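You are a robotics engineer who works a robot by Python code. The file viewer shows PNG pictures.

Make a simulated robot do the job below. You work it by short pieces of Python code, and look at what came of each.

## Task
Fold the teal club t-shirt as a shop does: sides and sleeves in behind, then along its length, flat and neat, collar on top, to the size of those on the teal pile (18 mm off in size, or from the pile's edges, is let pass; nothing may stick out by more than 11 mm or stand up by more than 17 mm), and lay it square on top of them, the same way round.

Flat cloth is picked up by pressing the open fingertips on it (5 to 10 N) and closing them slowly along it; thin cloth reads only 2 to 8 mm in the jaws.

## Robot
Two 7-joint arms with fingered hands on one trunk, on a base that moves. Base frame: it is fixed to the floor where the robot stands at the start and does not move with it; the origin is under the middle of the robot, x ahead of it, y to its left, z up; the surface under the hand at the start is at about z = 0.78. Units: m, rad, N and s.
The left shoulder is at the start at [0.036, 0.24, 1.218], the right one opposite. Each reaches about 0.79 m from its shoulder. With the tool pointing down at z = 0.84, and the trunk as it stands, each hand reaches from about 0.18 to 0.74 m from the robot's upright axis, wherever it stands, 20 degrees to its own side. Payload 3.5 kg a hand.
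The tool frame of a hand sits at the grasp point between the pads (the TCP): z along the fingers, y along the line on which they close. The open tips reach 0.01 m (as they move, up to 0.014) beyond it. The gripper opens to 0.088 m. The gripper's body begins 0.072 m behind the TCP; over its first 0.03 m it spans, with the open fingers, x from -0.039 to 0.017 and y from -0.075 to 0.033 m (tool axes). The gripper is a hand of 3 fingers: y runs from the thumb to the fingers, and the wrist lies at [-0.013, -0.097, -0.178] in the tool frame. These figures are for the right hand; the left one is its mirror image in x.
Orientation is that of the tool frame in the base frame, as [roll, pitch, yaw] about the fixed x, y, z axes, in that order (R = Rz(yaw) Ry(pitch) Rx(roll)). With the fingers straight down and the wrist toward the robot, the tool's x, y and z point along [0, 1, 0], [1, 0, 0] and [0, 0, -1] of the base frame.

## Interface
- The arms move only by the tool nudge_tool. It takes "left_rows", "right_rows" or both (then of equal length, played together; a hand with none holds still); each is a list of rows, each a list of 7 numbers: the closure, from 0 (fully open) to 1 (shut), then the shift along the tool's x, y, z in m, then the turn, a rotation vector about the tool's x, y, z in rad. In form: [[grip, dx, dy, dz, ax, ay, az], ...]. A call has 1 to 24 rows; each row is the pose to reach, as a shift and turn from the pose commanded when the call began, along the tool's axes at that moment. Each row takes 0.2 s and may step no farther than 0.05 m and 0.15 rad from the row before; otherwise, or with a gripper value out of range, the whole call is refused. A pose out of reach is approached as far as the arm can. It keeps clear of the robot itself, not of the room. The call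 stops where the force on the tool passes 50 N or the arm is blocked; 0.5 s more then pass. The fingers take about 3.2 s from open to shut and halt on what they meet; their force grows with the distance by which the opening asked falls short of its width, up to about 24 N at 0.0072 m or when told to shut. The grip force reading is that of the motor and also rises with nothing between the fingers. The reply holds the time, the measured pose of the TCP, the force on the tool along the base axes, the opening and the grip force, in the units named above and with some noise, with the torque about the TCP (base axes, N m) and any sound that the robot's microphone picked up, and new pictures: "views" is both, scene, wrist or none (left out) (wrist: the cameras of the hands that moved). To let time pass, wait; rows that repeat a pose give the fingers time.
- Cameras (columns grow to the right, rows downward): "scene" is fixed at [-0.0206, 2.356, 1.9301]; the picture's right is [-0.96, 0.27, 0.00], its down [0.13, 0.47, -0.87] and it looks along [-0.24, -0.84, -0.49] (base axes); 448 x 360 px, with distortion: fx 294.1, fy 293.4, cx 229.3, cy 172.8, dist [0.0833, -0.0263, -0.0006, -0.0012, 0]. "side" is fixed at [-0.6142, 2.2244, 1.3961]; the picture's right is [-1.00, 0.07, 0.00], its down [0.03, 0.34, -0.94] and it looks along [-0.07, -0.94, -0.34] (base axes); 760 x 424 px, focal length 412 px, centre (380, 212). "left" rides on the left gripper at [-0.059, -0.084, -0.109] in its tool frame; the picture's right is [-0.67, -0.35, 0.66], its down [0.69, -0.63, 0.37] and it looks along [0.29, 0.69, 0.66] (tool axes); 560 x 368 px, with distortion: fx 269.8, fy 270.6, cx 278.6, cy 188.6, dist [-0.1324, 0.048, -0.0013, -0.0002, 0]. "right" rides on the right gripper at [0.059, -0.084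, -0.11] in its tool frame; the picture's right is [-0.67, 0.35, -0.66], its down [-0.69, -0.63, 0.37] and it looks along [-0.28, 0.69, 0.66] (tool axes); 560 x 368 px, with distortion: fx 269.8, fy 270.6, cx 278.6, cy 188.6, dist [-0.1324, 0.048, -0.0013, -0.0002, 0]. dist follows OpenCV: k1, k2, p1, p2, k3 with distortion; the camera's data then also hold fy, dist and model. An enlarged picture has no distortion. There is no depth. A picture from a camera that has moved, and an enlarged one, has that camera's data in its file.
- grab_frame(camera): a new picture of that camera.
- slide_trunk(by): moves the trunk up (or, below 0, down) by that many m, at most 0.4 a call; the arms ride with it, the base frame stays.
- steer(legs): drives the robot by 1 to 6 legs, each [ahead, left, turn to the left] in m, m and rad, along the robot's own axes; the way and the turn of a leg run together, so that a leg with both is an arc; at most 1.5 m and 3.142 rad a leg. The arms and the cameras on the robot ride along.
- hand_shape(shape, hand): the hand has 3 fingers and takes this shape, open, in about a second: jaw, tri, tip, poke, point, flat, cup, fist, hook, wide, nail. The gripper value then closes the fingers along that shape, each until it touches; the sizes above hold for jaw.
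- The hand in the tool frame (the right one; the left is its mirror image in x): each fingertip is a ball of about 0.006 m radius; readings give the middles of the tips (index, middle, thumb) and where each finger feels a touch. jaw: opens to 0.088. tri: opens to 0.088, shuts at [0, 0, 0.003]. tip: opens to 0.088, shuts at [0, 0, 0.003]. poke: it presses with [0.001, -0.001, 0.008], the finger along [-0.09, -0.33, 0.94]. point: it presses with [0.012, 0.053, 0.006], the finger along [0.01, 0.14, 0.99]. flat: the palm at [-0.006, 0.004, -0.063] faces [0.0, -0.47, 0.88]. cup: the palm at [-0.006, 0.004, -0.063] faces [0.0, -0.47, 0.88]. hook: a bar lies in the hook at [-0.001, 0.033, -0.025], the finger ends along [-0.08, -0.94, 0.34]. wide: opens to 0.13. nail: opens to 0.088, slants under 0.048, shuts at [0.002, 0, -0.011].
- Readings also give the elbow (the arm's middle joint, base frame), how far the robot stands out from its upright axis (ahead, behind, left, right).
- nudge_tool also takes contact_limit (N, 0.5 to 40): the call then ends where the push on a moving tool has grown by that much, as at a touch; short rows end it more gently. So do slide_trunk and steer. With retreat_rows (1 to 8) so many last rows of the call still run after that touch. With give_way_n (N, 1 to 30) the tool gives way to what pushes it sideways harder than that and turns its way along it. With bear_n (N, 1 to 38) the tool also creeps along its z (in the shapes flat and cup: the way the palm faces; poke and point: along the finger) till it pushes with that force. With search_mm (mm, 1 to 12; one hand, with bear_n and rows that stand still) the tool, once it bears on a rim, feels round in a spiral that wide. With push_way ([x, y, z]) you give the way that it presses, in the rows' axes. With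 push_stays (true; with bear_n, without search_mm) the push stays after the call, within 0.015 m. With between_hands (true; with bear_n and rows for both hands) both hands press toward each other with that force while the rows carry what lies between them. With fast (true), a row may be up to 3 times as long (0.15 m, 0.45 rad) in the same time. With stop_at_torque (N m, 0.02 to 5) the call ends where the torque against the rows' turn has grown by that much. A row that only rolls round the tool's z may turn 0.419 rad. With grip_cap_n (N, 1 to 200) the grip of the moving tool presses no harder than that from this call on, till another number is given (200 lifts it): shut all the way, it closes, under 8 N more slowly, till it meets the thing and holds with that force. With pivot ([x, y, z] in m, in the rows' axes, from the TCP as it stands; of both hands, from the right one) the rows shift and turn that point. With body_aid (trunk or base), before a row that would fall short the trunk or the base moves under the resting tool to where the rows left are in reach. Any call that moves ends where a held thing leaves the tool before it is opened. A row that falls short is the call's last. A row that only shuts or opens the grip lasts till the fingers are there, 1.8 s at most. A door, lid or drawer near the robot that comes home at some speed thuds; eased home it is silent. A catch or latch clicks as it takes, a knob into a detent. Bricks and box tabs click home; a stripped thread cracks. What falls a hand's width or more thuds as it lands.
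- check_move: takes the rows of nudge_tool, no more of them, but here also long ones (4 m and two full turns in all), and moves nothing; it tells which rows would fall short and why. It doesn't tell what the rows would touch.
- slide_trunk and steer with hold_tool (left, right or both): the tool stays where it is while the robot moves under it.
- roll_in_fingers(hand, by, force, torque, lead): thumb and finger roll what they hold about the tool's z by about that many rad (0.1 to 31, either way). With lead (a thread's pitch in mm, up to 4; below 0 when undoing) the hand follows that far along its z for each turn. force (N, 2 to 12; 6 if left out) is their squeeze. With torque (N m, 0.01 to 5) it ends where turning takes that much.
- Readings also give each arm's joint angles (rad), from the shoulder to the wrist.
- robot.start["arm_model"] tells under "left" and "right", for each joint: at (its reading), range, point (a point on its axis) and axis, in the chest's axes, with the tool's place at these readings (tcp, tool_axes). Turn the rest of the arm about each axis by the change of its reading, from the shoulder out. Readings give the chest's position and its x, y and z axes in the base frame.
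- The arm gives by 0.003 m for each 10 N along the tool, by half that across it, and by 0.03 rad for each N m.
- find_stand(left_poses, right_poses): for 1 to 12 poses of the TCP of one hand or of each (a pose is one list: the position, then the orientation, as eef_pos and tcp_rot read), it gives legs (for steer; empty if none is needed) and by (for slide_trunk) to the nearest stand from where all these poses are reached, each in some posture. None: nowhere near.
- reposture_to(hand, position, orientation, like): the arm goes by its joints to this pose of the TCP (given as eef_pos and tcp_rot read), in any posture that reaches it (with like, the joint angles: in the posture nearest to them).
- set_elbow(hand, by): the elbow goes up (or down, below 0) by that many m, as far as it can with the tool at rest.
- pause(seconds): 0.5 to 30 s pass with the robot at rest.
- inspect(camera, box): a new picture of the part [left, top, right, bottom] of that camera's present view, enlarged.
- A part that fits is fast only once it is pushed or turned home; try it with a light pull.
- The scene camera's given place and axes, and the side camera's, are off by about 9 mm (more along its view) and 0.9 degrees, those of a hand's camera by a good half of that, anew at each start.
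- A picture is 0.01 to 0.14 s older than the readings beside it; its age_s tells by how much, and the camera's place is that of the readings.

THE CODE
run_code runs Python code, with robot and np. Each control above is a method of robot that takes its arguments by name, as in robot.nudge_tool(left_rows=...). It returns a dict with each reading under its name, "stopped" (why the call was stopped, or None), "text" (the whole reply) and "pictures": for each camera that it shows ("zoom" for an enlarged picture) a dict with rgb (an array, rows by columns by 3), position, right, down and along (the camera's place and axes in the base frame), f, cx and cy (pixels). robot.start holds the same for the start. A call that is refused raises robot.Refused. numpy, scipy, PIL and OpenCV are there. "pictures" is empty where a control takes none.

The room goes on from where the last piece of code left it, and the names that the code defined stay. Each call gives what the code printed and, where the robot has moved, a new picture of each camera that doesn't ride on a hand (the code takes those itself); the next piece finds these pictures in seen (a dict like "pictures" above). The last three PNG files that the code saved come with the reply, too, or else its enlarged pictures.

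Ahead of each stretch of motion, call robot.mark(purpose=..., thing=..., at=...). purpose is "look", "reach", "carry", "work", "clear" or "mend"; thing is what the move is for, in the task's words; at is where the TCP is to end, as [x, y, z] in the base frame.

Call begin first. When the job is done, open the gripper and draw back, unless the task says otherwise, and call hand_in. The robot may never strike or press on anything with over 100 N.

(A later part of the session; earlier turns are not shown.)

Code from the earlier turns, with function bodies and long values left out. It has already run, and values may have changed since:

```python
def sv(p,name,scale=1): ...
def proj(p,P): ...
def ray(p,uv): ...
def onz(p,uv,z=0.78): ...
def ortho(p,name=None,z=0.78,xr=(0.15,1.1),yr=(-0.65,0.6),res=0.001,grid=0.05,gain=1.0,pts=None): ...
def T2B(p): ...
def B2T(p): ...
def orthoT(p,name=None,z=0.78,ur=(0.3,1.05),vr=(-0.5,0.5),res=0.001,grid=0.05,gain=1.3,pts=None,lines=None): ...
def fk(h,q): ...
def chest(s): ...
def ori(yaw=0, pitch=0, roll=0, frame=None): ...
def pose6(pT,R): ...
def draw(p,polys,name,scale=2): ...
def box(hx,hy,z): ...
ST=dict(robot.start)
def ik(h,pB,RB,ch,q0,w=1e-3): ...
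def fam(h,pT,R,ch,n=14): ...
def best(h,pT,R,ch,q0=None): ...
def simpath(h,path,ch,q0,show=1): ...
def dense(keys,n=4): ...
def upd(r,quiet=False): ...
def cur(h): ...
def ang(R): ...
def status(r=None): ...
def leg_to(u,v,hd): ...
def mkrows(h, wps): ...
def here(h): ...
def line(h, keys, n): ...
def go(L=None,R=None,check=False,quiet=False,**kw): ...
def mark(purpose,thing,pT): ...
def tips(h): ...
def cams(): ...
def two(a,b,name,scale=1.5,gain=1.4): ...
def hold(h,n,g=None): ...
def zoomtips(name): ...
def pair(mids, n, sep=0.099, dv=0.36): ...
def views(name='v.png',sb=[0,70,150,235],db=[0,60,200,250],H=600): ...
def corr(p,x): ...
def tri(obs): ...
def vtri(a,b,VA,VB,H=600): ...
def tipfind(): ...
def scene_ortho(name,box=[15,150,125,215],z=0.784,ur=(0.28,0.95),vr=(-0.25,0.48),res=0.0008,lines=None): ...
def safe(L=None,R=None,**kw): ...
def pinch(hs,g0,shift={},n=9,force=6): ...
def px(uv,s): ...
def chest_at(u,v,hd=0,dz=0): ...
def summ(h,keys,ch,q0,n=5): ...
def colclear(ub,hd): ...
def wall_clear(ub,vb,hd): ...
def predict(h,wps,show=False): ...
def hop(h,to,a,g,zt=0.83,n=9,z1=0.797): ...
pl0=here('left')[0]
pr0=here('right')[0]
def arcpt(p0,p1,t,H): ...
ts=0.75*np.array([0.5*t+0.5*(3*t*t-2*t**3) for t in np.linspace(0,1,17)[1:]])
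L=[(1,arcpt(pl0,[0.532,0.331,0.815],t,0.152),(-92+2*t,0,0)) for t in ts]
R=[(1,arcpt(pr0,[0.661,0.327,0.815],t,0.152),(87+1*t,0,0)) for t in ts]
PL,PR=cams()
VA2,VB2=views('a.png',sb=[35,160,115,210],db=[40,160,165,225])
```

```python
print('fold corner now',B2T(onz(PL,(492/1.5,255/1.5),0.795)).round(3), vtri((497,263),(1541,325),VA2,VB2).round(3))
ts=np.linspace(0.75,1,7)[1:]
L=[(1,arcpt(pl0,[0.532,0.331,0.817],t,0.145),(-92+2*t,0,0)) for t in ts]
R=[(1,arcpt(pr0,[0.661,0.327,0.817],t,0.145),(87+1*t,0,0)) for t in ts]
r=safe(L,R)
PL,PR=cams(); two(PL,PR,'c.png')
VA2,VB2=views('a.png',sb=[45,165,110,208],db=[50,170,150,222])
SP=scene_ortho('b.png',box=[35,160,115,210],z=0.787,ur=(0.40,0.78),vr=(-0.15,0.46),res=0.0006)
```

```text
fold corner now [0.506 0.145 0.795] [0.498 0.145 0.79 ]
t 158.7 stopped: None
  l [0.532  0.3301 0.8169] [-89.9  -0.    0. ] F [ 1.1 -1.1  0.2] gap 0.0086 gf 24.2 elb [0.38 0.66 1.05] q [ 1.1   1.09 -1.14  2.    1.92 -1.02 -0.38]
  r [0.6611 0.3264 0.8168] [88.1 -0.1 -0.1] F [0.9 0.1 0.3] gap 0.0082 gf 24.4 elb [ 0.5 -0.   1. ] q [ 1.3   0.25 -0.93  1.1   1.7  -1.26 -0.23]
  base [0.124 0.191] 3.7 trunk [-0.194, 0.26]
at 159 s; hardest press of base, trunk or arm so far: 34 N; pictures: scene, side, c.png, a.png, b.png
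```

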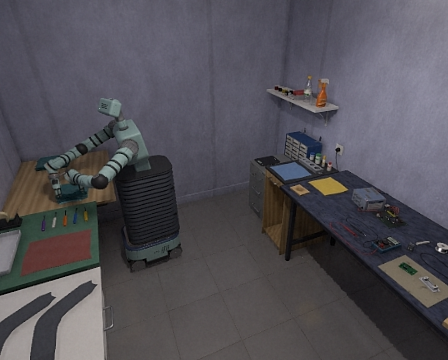

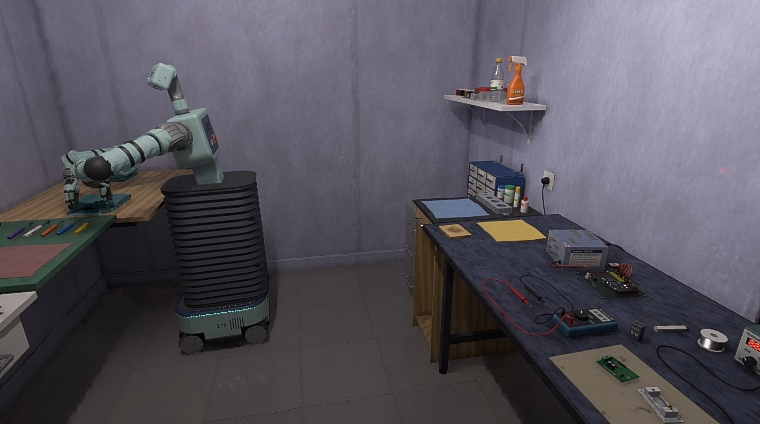

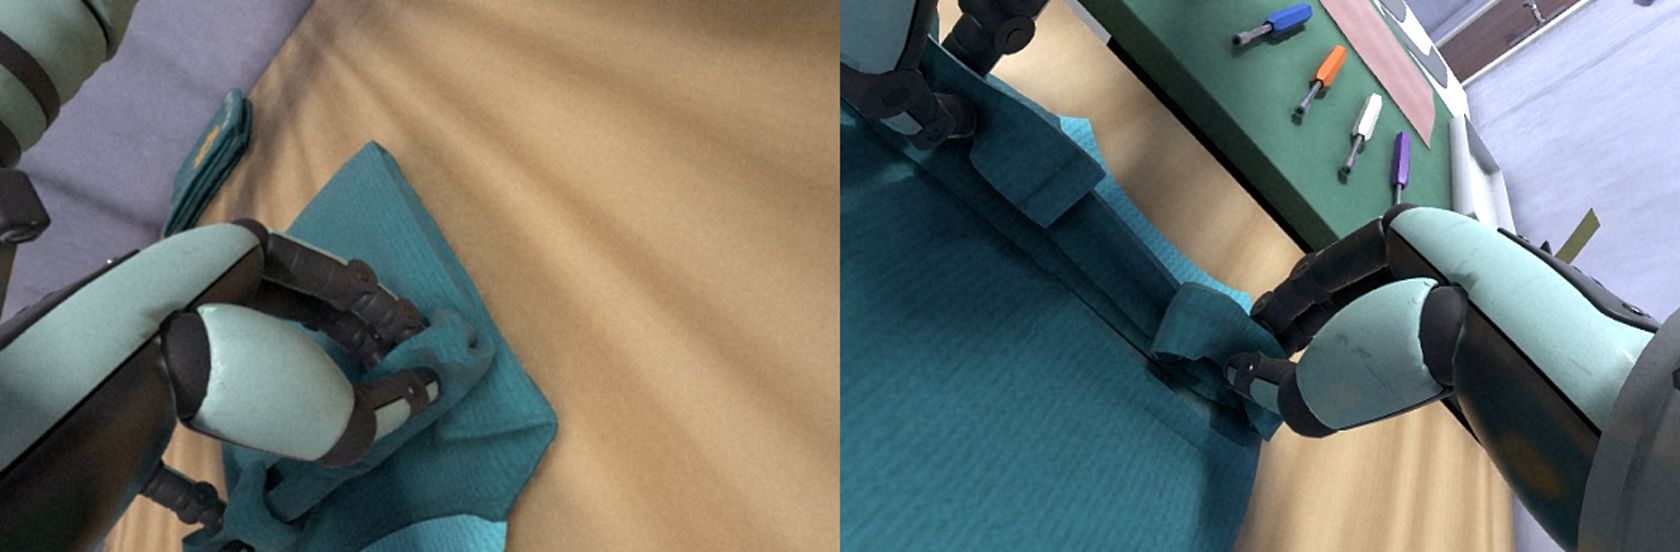

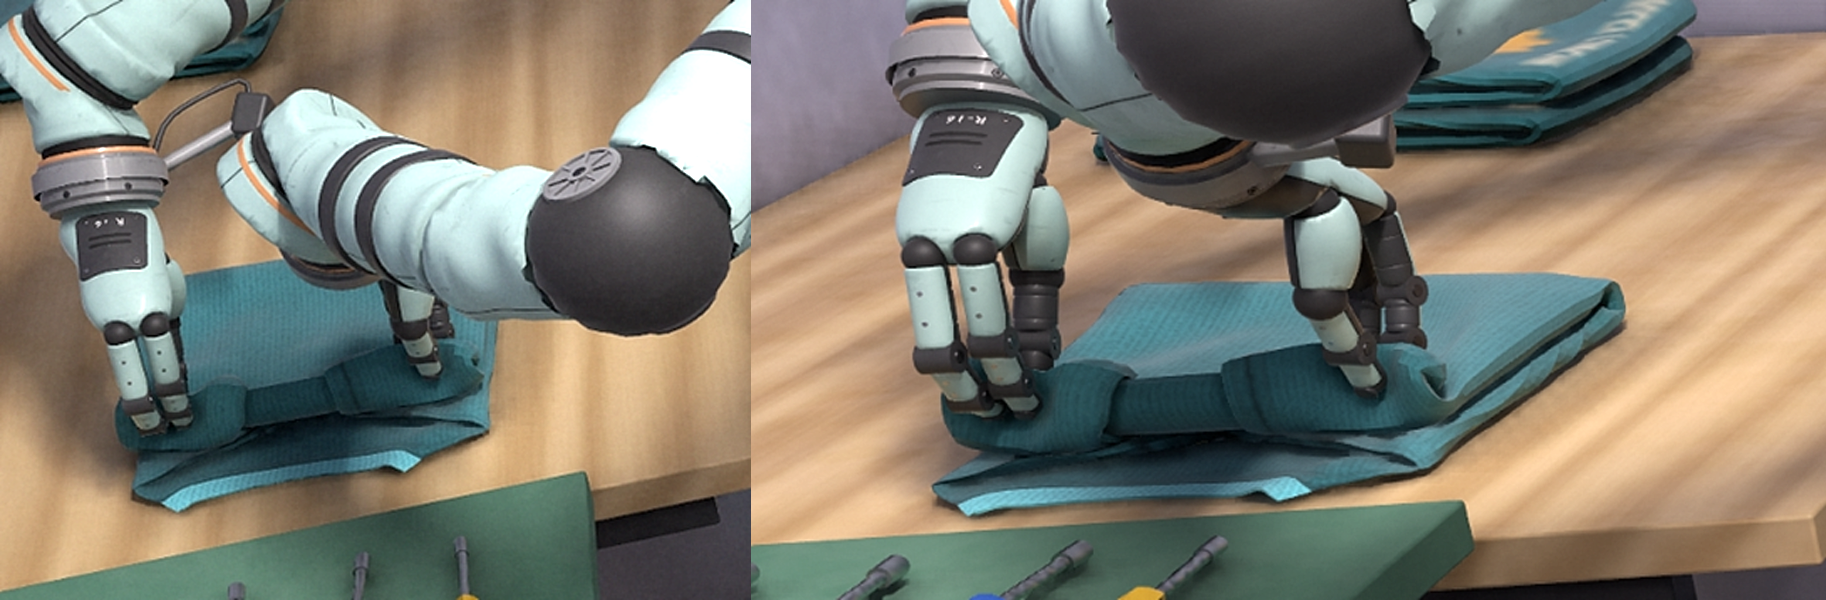

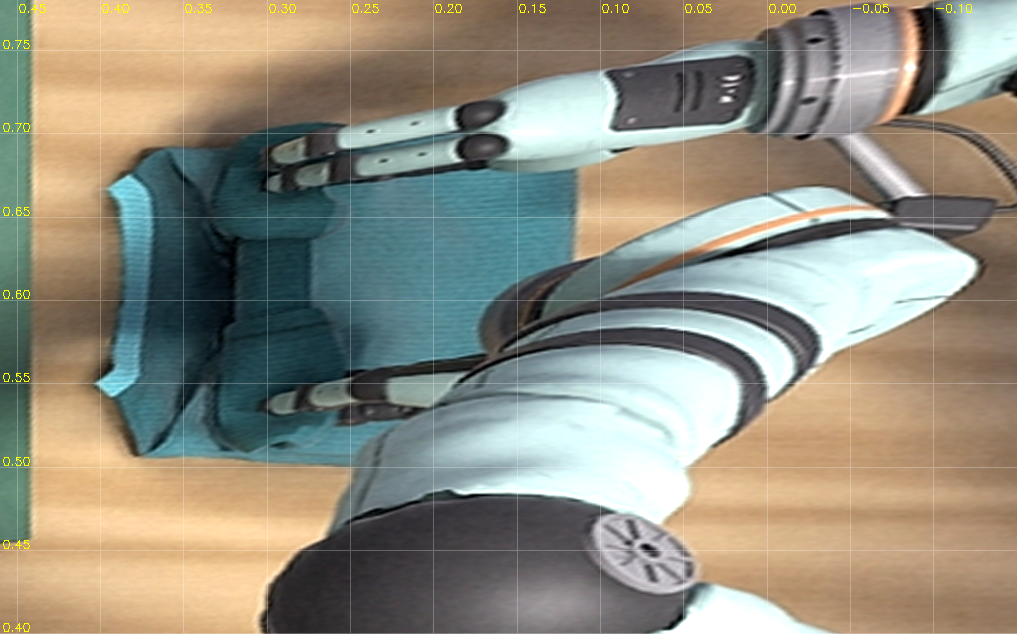

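```python
mark('clear','teal club t-shirt (lay the hem flat)',[0.532,0.395,0.814])
L=[];R=[]
for t in np.linspace(0,1,6)[1:]:
    L.append((1-0.42*t,[0.532,0.330+0.014*t,0.817-0.002*t],(-90,-10*t,0)))
    R.append((1-0.42*t,[0.661,0.3265+0.014*t,0.817-0.003*t],(88,10*t,0)))
for t in np.linspace(0,1,7)[1:]:
    L.append((0.58,[0.532,0.344+0.050*t,0.815-0.002*t],(-90,-10,0)))
    R.append((0.58,[0.661,0.3405+0.050*t,0.814-0.002*t],(88,10,0)))
r=safe(L,R)
print(tips('left').round(4),tips('right').round(4))
PL,PR=cams(); two(PL,PR,'c.png')
VA2,VB2=views('a.png',sb=[45,165,110,208],db=[50,170,150,222])
SP=scene_ortho('b.png',box=[35,160,115,210],z=0.787,ur=(0.40,0.78),vr=(-0.15,0.46),res=0.0006)
```

```text
t 161.6 stopped: None
  l [0.5318 0.3938 0.8133] [-89.8  -9.8  -0.2] F [-0.  -2.5 -2.4] gap 0.0354 gf 0.0 elb [0.37 0.68 1.07] q [ 1.13  1.21 -1.19  2.01  1.94 -1.14 -0.37]
  r [0.6615 0.3907 0.8116] [87.8  9.9  0.1] F [ 0.8 -0.1 -0.1] gap 0.037 gf 0.0 elb [0.48 0.04 0.99] q [ 1.29  0.08 -0.85  0.89  1.68 -1.09 -0.45]
  base [0.124 0.191] 3.7 trunk [-0.194, 0.26]
[[0.5273 0.3702 0.8066]
 [0.5401 0.3706 0.8072]
 [0.5319 0.4189 0.8145]] [[0.6577 0.4161 0.8123]
 [0.671  0.4143 0.812 ]
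 [0.6606 0.3662 0.8061]]
at 162 s; hardest press of base, trunk or arm so far: 34 N; pictures: scene, side, c.png, a.png, b.png
```

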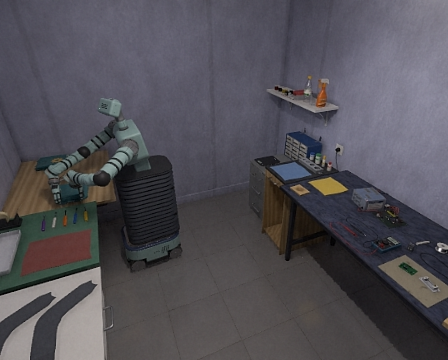

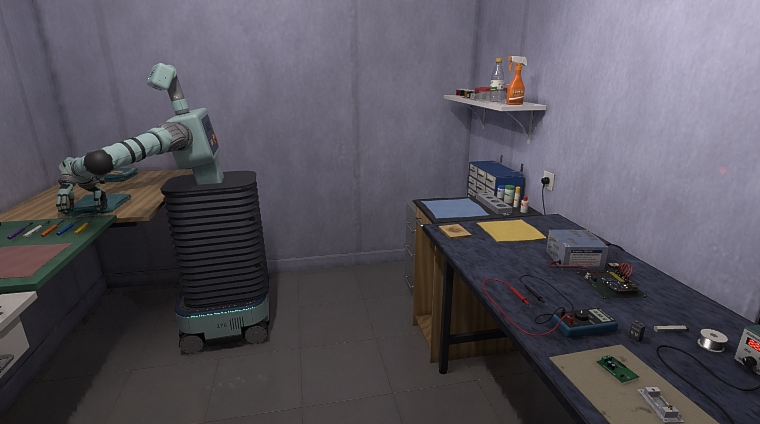

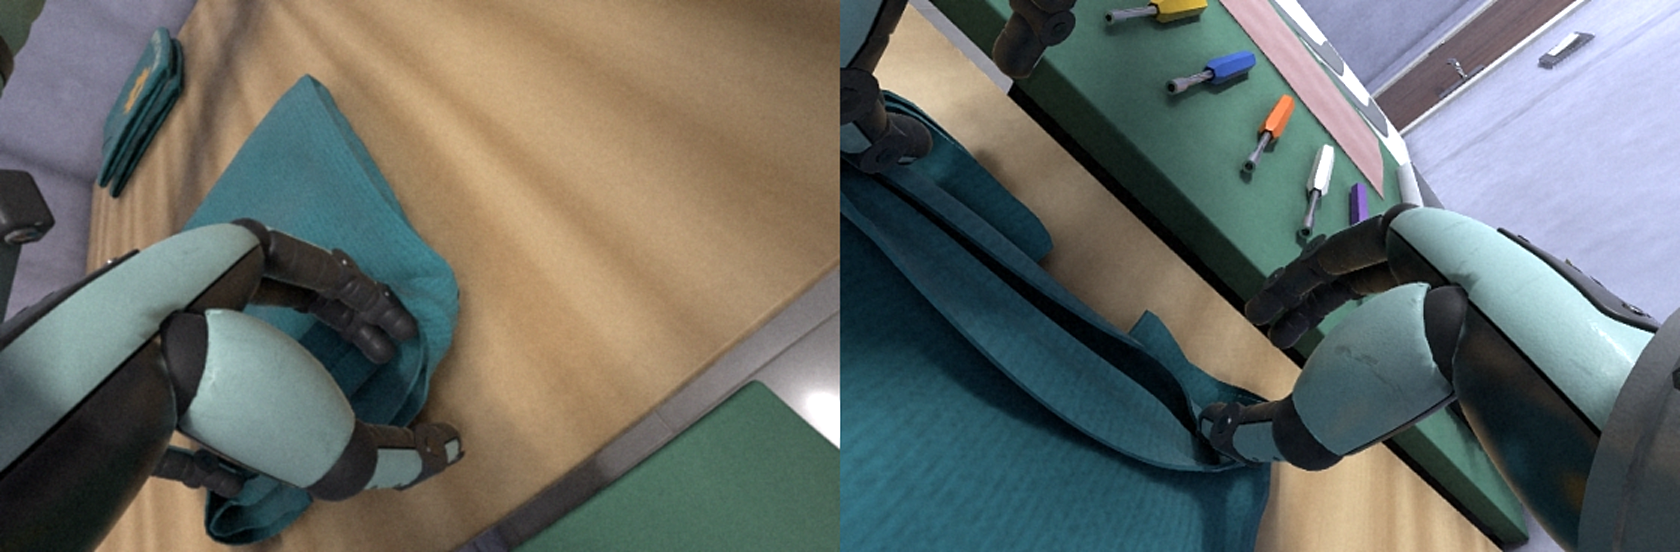

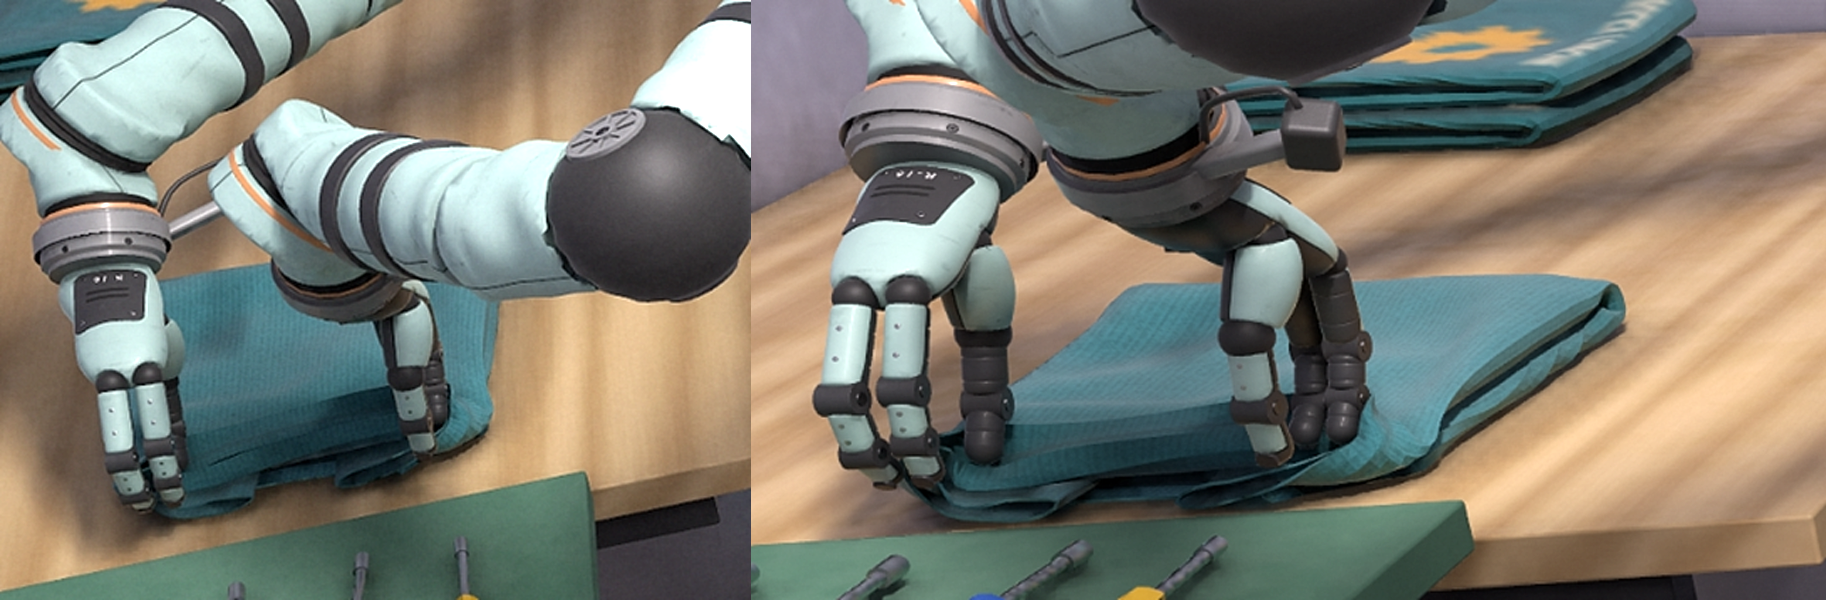

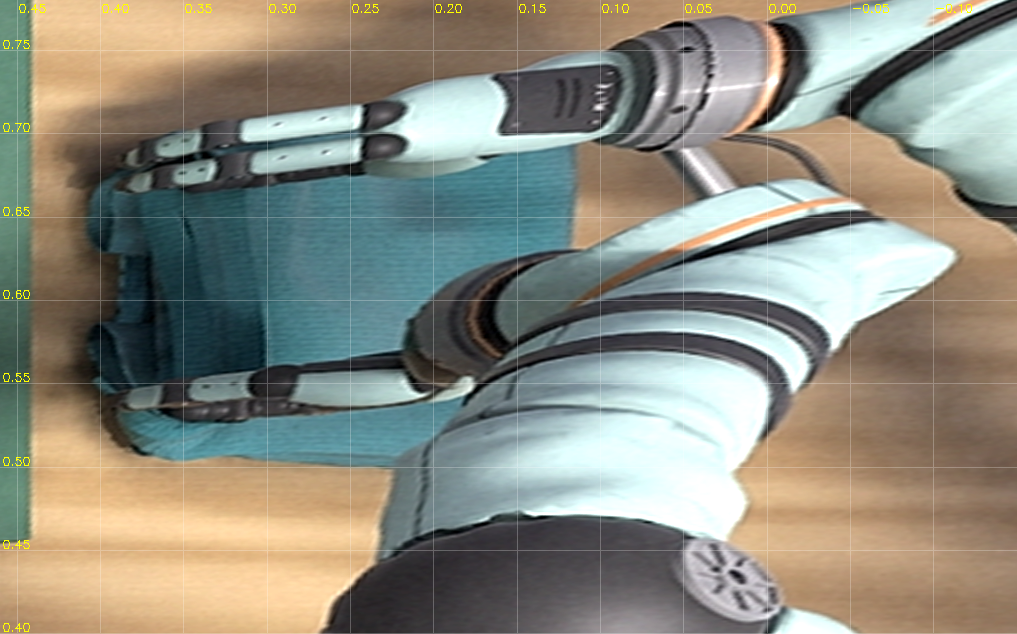

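```python
L=line('left',[(0.58,[0.532,0.397,0.835],(-90,-10,0)),(0.58,[0.535,0.38,0.865],(-90,-10,0)),(0.58,[0.545,0.335,0.872],(-90,-10,0))],6)
R=line('right',[(0.58,[0.661,0.394,0.835],(88,10,0)),(0.58,[0.661,0.375,0.865],(88,10,0)),(0.58,[0.661,0.325,0.872],(88,10,0))],6)
r=safe(L,R)
PL,PR=cams(); two(PL,PR,'c.png')
VA2,VB2=views('a.png',sb=[52,175,104,206],db=[58,185,140,220])
orthoT(PR,'b.png',z=0.797,ur=(0.46,0.74),vr=(0.22,0.46),res=0.0004,grid=0.02,gain=1.8)
```

```text
t 163.2 stopped: None
  l [0.5443 0.3338 0.8713] [-90.3 -10.3  -0.1] F [-0.3 -2.  -0.7] gap 0.0354 gf 0.0 elb [0.41 0.64 1.1 ] q [ 1.33  1.09 -1.19  2.02  2.   -1.25 -0.14]
  r [0.661  0.324  0.8724] [88.3 10.3  0. ] F [0.5 0.6 0.9] gap 0.037 gf 0.0 elb [ 0.5  -0.03  0.99] q [ 1.25  0.33 -0.82  1.27  1.75 -1.24 -0.24]
  base [0.124 0.191] 3.7 trunk [-0.194, 0.26]
at 163 s; hardest press of base, trunk or arm so far: 34 N; pictures: scene, side, c.png, a.png, b.png
```

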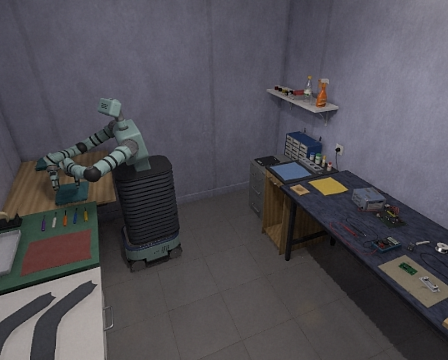

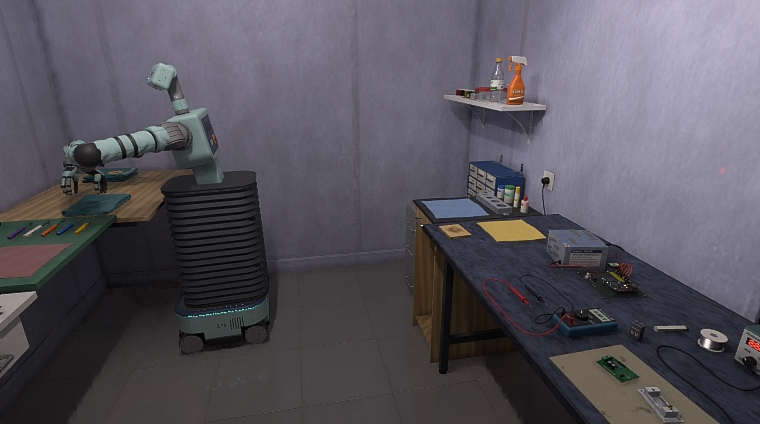

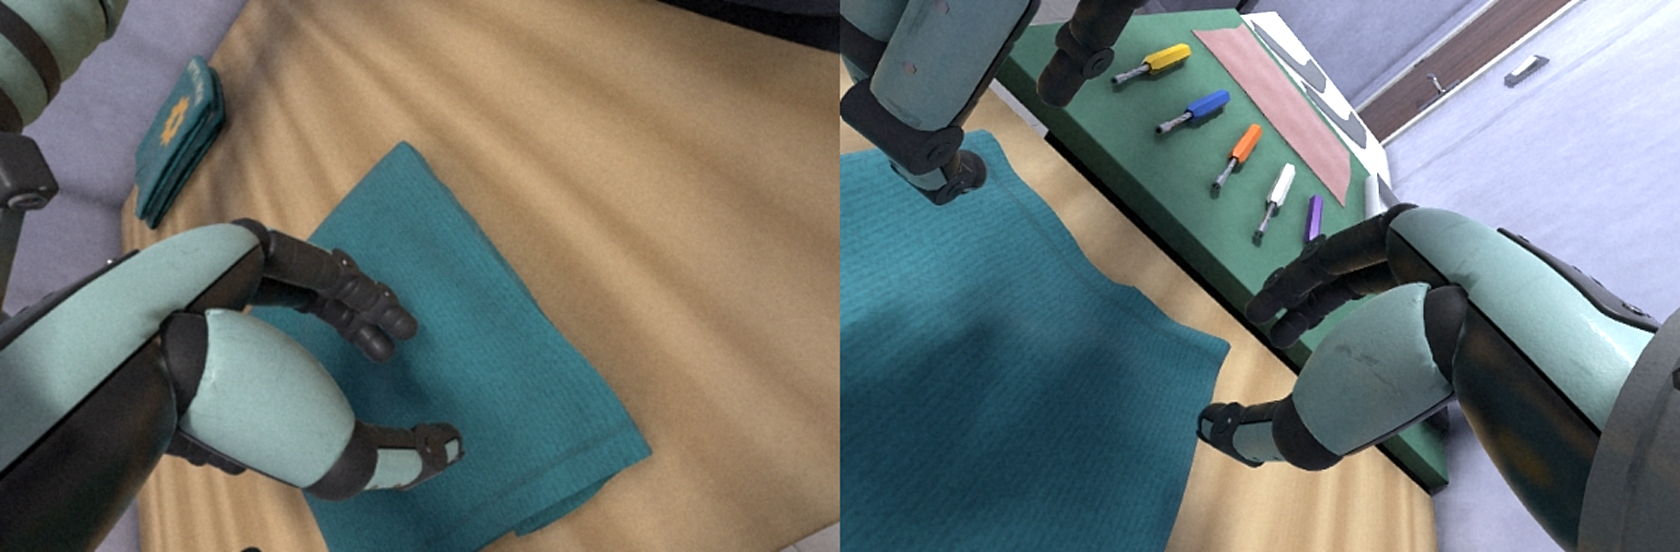

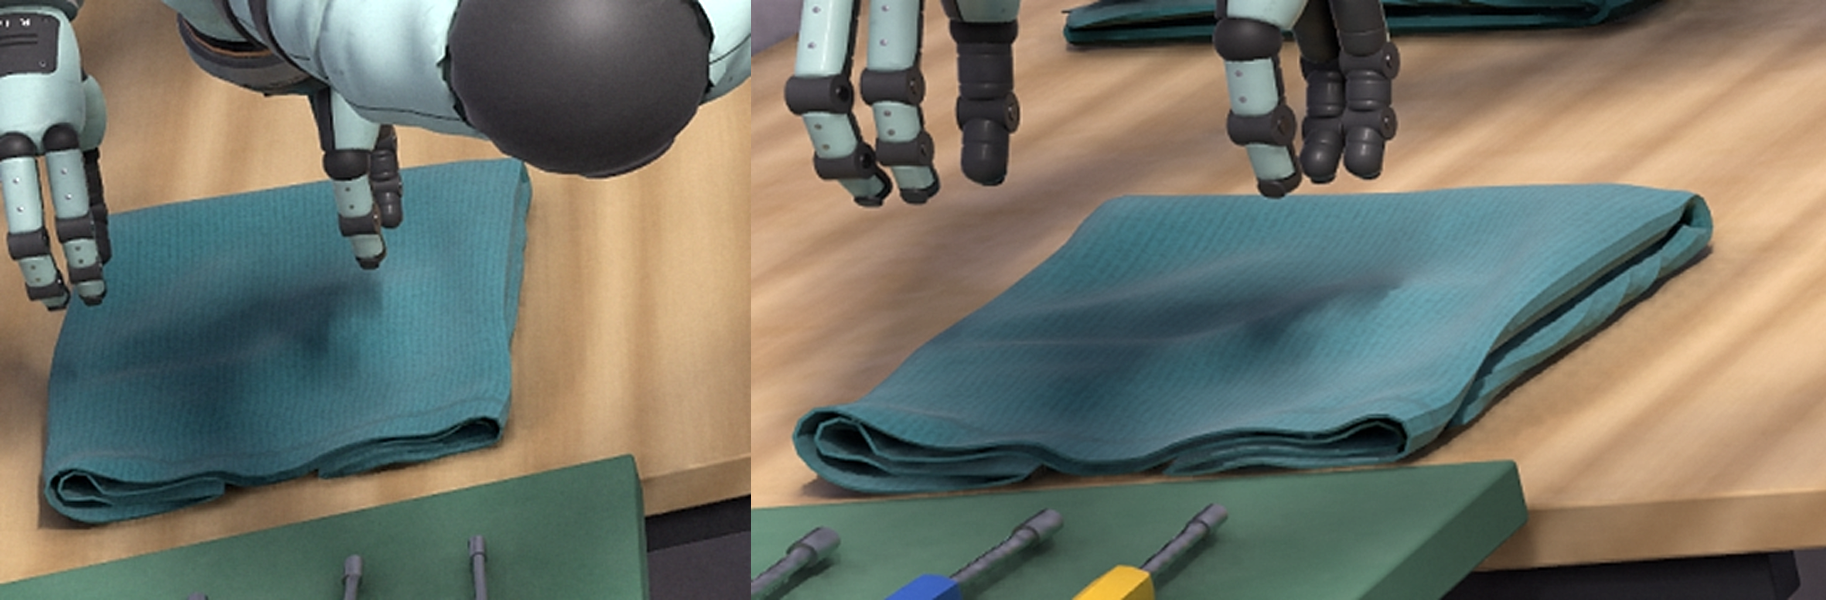

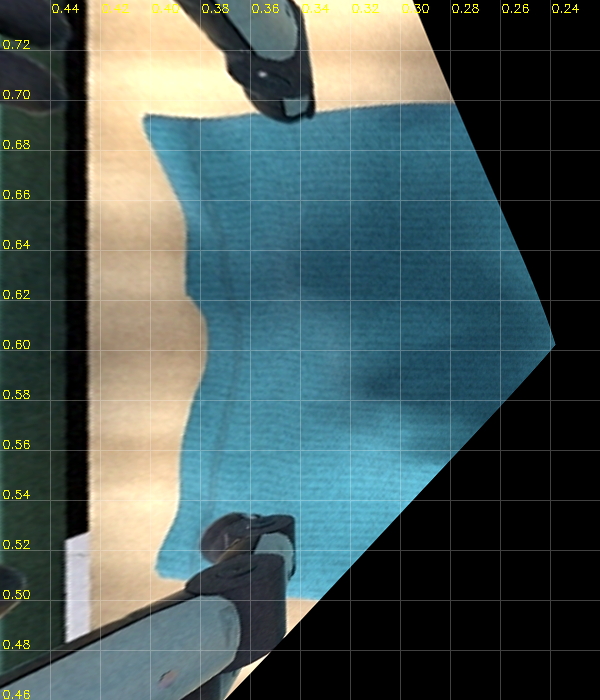

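```python
SPold=SP
SP=scene_ortho('b.png',box=[52,170,108,207],z=0.787,ur=(0.46,0.74),vr=(0.08,0.46),res=0.0004,lines=[[(0.506,0.379),(0.543,0.392),(0.55,0.404),(0.56,0.392),(0.61,0.387),(0.66,0.388),(0.667,0.397),(0.675,0.384),(0.69,0.372)]])
orthoT(PL,'a.png',z=0.795,ur=(0.46,0.74),vr=(0.08,0.46),res=0.0004,grid=0.02,gain=1.6)
print('hem far corner top',vtri((62,470),(815,407),VA2,VB2).round(3),'near corner',vtri((500,420),(1405,425),VA2,VB2).round(3),'mid',vtri((265,478),(1100,462),VA2,VB2).round(3))
print('flap ends',vtri((223,495),(1025,480),VA2,VB2).round(3),vtri((320,476),(1168,472),VA2,VB2).round(3))
```

```text
hem far corner top [0.685 0.395 0.81 ] near corner [0.51  0.399 0.793] mid [0.61  0.388 0.782]
flap ends [0.627 0.398 0.782] [0.588 0.392 0.779]
at 163 s; hardest press of base, trunk or arm so far: 34 N; pictures: b.png, a.png
```

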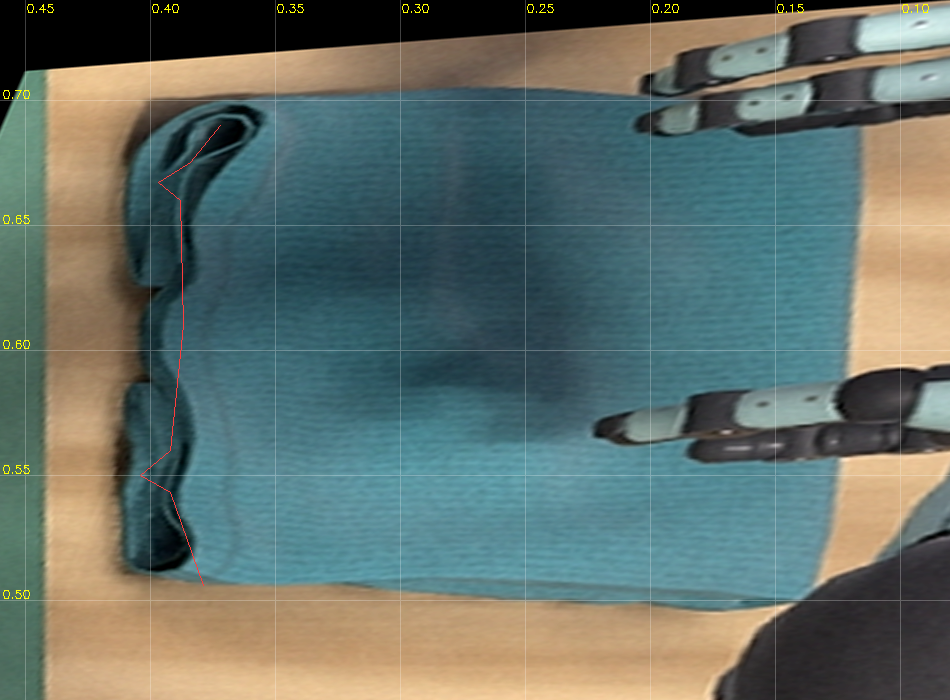

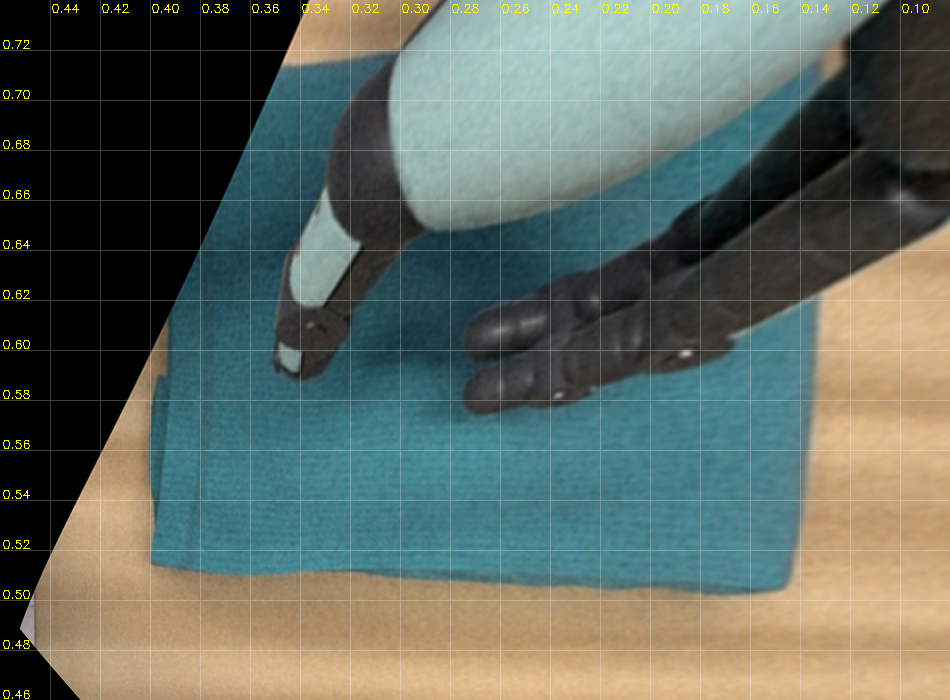

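```python
mark('work','teal club t-shirt (press the hem corners)',[0.522,0.338,0.797])
L=line('left',[(0.2,[0.526,0.338,0.84],(-91,-3,0)),(0.12,[0.522,0.338,0.815],(-91,0,0)),(0.12,[0.522,0.338,0.802],(-91,0,0))],7)
R=line('right',[(0.2,[0.673,0.335,0.845],(90,3,0)),(0.12,[0.676,0.337,0.818],(92,0,0)),(0.12,[0.676,0.337,0.802],(92,0,0))],7)
r=safe(L,R,quiet=True)
r=upd(robot.nudge_tool(left_rows=hold('left',5),right_rows=hold('right',5),bear_n=9))
VA2,VB2=views('a.png',sb=[52,175,104,206],db=[58,185,140,220])
```

```text
t 166.5 stopped: None
  l [0.5223 0.3381 0.7959] [-90.6   0.6   0.2] F [ 1.7 -2.5  6.7] gap 0.077 gf 0.1 elb [0.37 0.66 1.03] q [ 1.02  1.1  -1.13  2.    1.89 -1.   -0.45]
  r [0.676  0.3381 0.795 ] [91.8 -0.2  0. ] F [1.6 0.8 6.6] gap 0.0768 gf 0.0 elb [0.49 0.03 1.  ] q [ 1.32  0.12 -0.87  0.82  1.74 -1.28 -0.48]
  base [0.124 0.191] 3.7 trunk [-0.194, 0.26]
at 166 s; hardest press of base, trunk or arm so far: 34 N; pictures: scene, side, a.png
```

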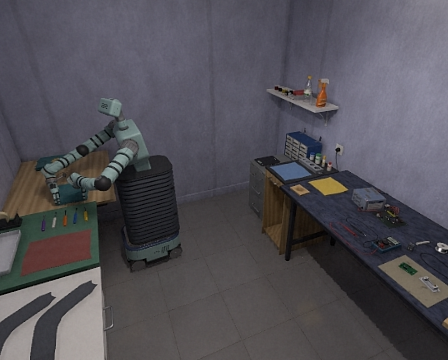

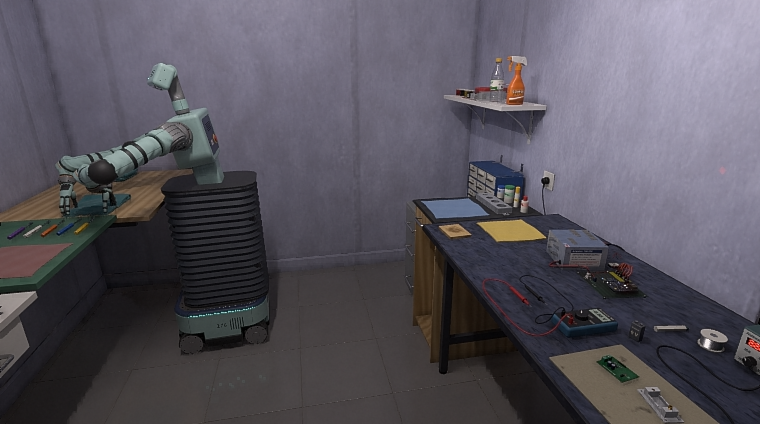

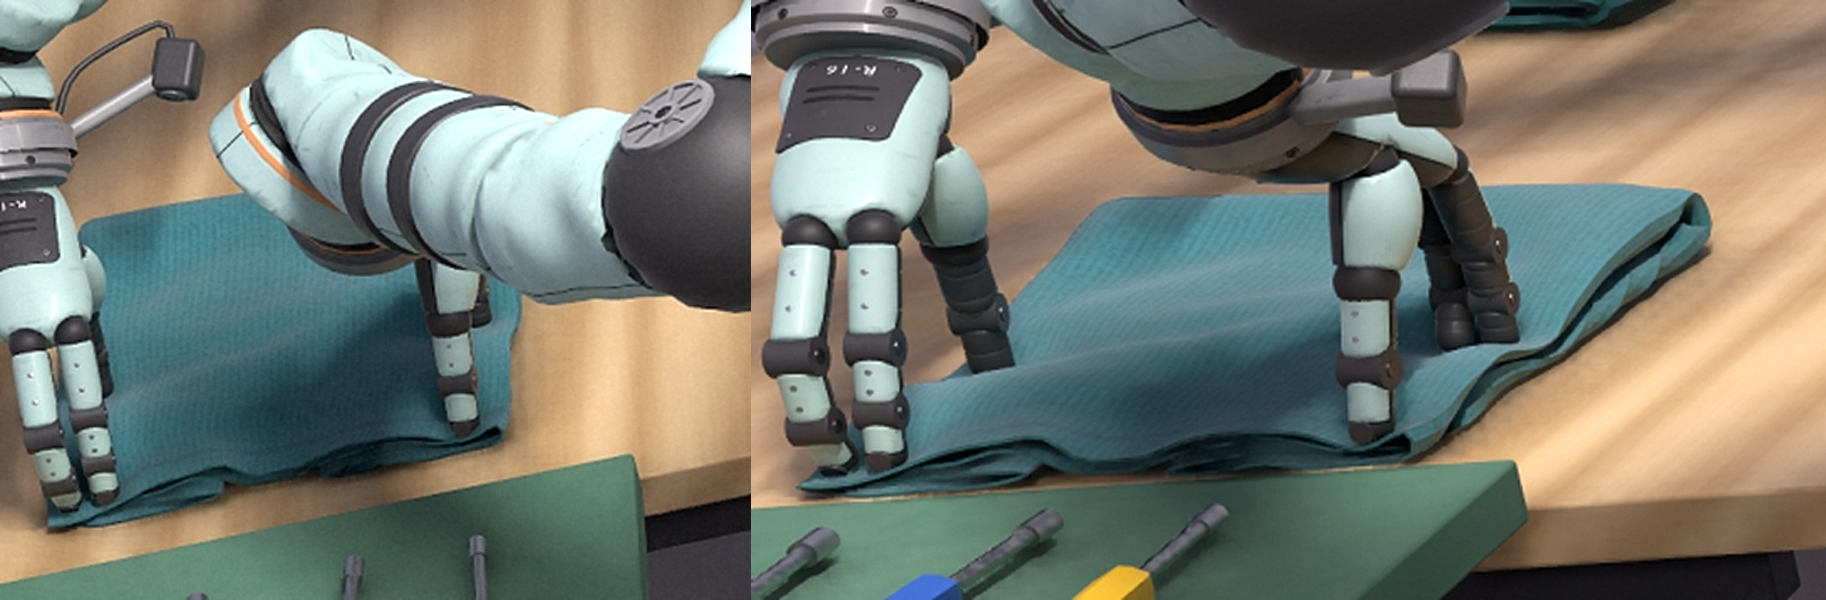

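```python
mark('reach','teal club t-shirt (middle of the folded shirt)',[0.598,0.27,0.80])
R=line('right',[(0.12,[0.678,0.33,0.84],(90,0,0)),(0.15,[0.69,0.2,0.90],(65,3,0)),(0.2,[0.69,0.0,0.925],(25,5,0)),(0.25,[0.68,-0.12,0.93],(5,5,0))],17)
L=line('left',[(0.1,[0.522,0.338,0.83],(-91,0,0)),(0.05,[0.535,0.325,0.848],(-91,0,0)),(0.0,[0.59,0.277,0.84],(-92,0,0)),(0.0,[0.598,0.27,0.82],(-92,0,0)),(0.0,[0.598,0.27,0.804],(-92,0,0))],17)
predict('left',L); predict('right',R)
r=safe(L,R)
r=upd(robot.nudge_tool(left_rows=hold('left',4),bear_n=5))
VA2,VB2=views('a.png',sb=[45,165,110,208],db=[50,170,150,222])
SP=scene_ortho('b.png',box=[45,165,110,208],z=0.795,ur=(0.42,0.78),vr=(0.0,0.46),res=0.0005)
```

```text
pred left err 0.0 elbow zmin 1.02 v 0.59 0.67 end [0.44 0.59 1.02] [ 1.2   0.8  -1.16  1.63  1.99 -1.11 -0.47]
  pred right err 0.0 elbow zmin 1.01 v -0.32 0.02 end [ 0.34 -0.32  1.09] [ 0.73  1.44 -0.51  2.    1.35 -1.23  1.14]
t 171.0 stopped: None
  l [0.5977 0.2685 0.8003] [-92.1  -0.4  -0.3] F [ 0.7 -0.3  2.6] gap 0.0826 gf 0.1 elb [0.44 0.59 1.02] q [ 1.2   0.79 -1.16  1.64  1.98 -1.12 -0.46]
  r [ 0.6792 -0.1215  0.9271] [5.1 5.3 0.1] F [1.6 0.8 0.6] gap 0.0678 gf 0.0 elb [ 0.34 -0.32  1.1 ] q [ 0.73  1.48 -0.54  2.02  1.33 -1.19  1.15]
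  base [0.124 0.191] 3.7 trunk [-0.194, 0.26]
t 172.3 stopped: None
  l [0.5979 0.2679 0.7985] [-92.1  -0.3  -0.3] F [ 1.9 -0.5  2.5] gap 0.0854 gf 0.1 elb [0.44 0.59 1.02] q [ 1.19  0.79 -1.16  1.63  1.98 -1.12 -0.46]
  r [ 0.6792 -0.1213  0.927 ] [5.1 5.3 0.1] F [1.5 0.9 0.7] gap 0.0678 gf 0.1 elb [ 0.34 -0.32  1.1 ] q [ 0.73  1.48 -0.54  2.02  1.33 -1.19  1.15]
  base [0.124 0.191] 3.7 trunk [-0.194, 0.26]
at 172 s; hardest press of base, trunk or arm so far: 34 N; pictures: scene, side, a.png, b.png
```

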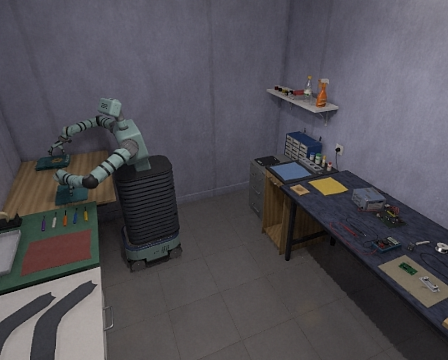

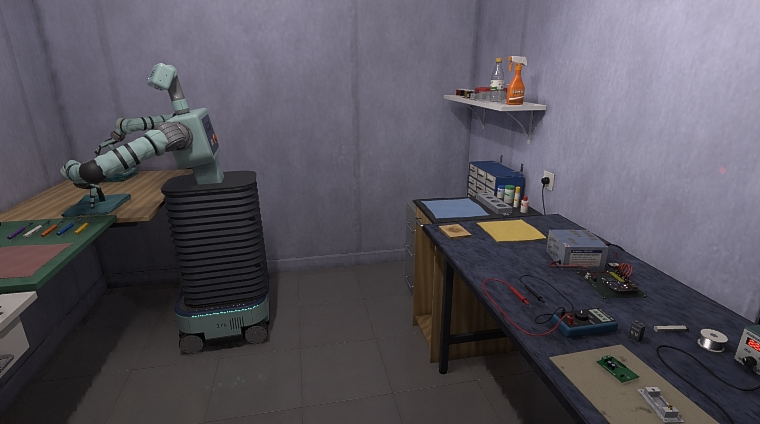

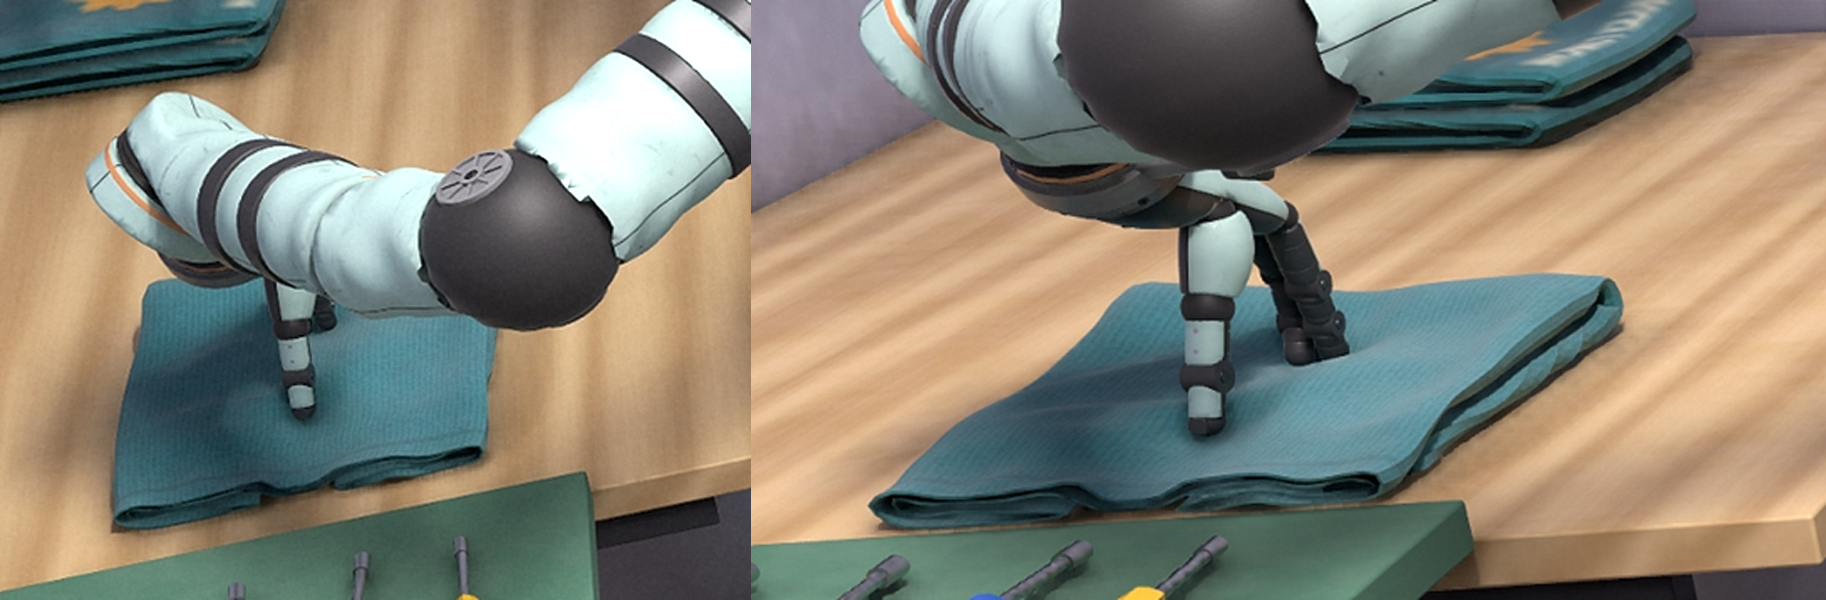

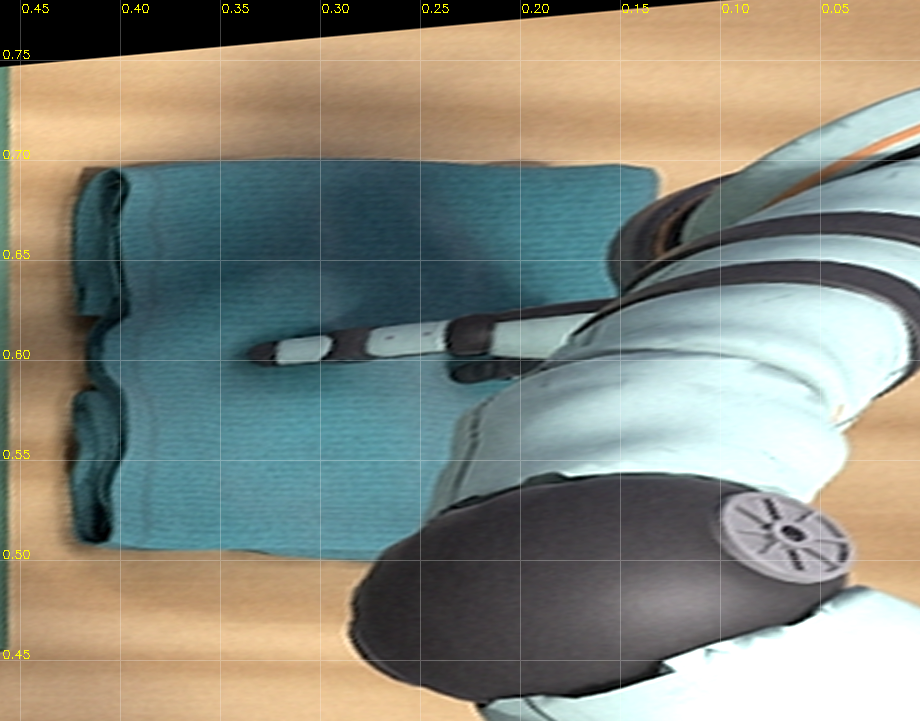

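```python
mark('work','teal club t-shirt (turn it a quarter on the table)',[0.575,0.05,0.798])
r=upd(robot.nudge_tool(left_rows=hold('left',3),bear_n=7),quiet=True)
p0,a0=here('left'); print(p0,ST['left_ft_force'])
pe=np.array([0.575,0.05,p0[2]-0.0015]); ps=p0.copy(); ps[2]=pe[2]
L=[(0,ps+(pe-ps)*t,(-92+91*t,0,0)) for t in np.linspace(0,0.45,10)[1:]]
predict('left',L)
r=safe(L,bear_n=6)
VA2,VB2=views('a.png',sb=[45,160,110,208],db=[50,165,160,222])
SP=scene_ortho('b.png',box=[45,160,115,208],z=0.795,ur=(0.40,0.80),vr=(-0.1,0.42),res=0.0006)
```

```text
[0.59738681 0.26859896 0.7973    ] [2.1, 0.9, 5.3]
  pred left err 0.0 elbow zmin 0.98 v 0.53 0.58 end [0.45 0.53 0.98] [ 1.16  0.56 -1.19  1.8   1.11 -1.19  0.88]
t 175.4 stopped: None
  l [0.5879 0.1697 0.7967] [-51.    0.4   0.5] F [ 0.9 -2.2  4.9] gap 0.0789 gf 0.0 elb [0.45 0.53 0.99] q [ 1.21  0.57 -1.23  1.82  1.09 -1.16  0.92]
  r [ 0.679  -0.1214  0.9271] [5.1 5.3 0.1] F [1.6 0.8 0.5] gap 0.0678 gf 0.0 elb [ 0.34 -0.32  1.1 ] q [ 0.73  1.48 -0.54  2.02  1.33 -1.19  1.15]
  base [0.124 0.191] 3.7 trunk [-0.194, 0.26]
at 176 s; hardest press of base, trunk or arm so far: 34 N; pictures: scene, side, a.png, b.png
```

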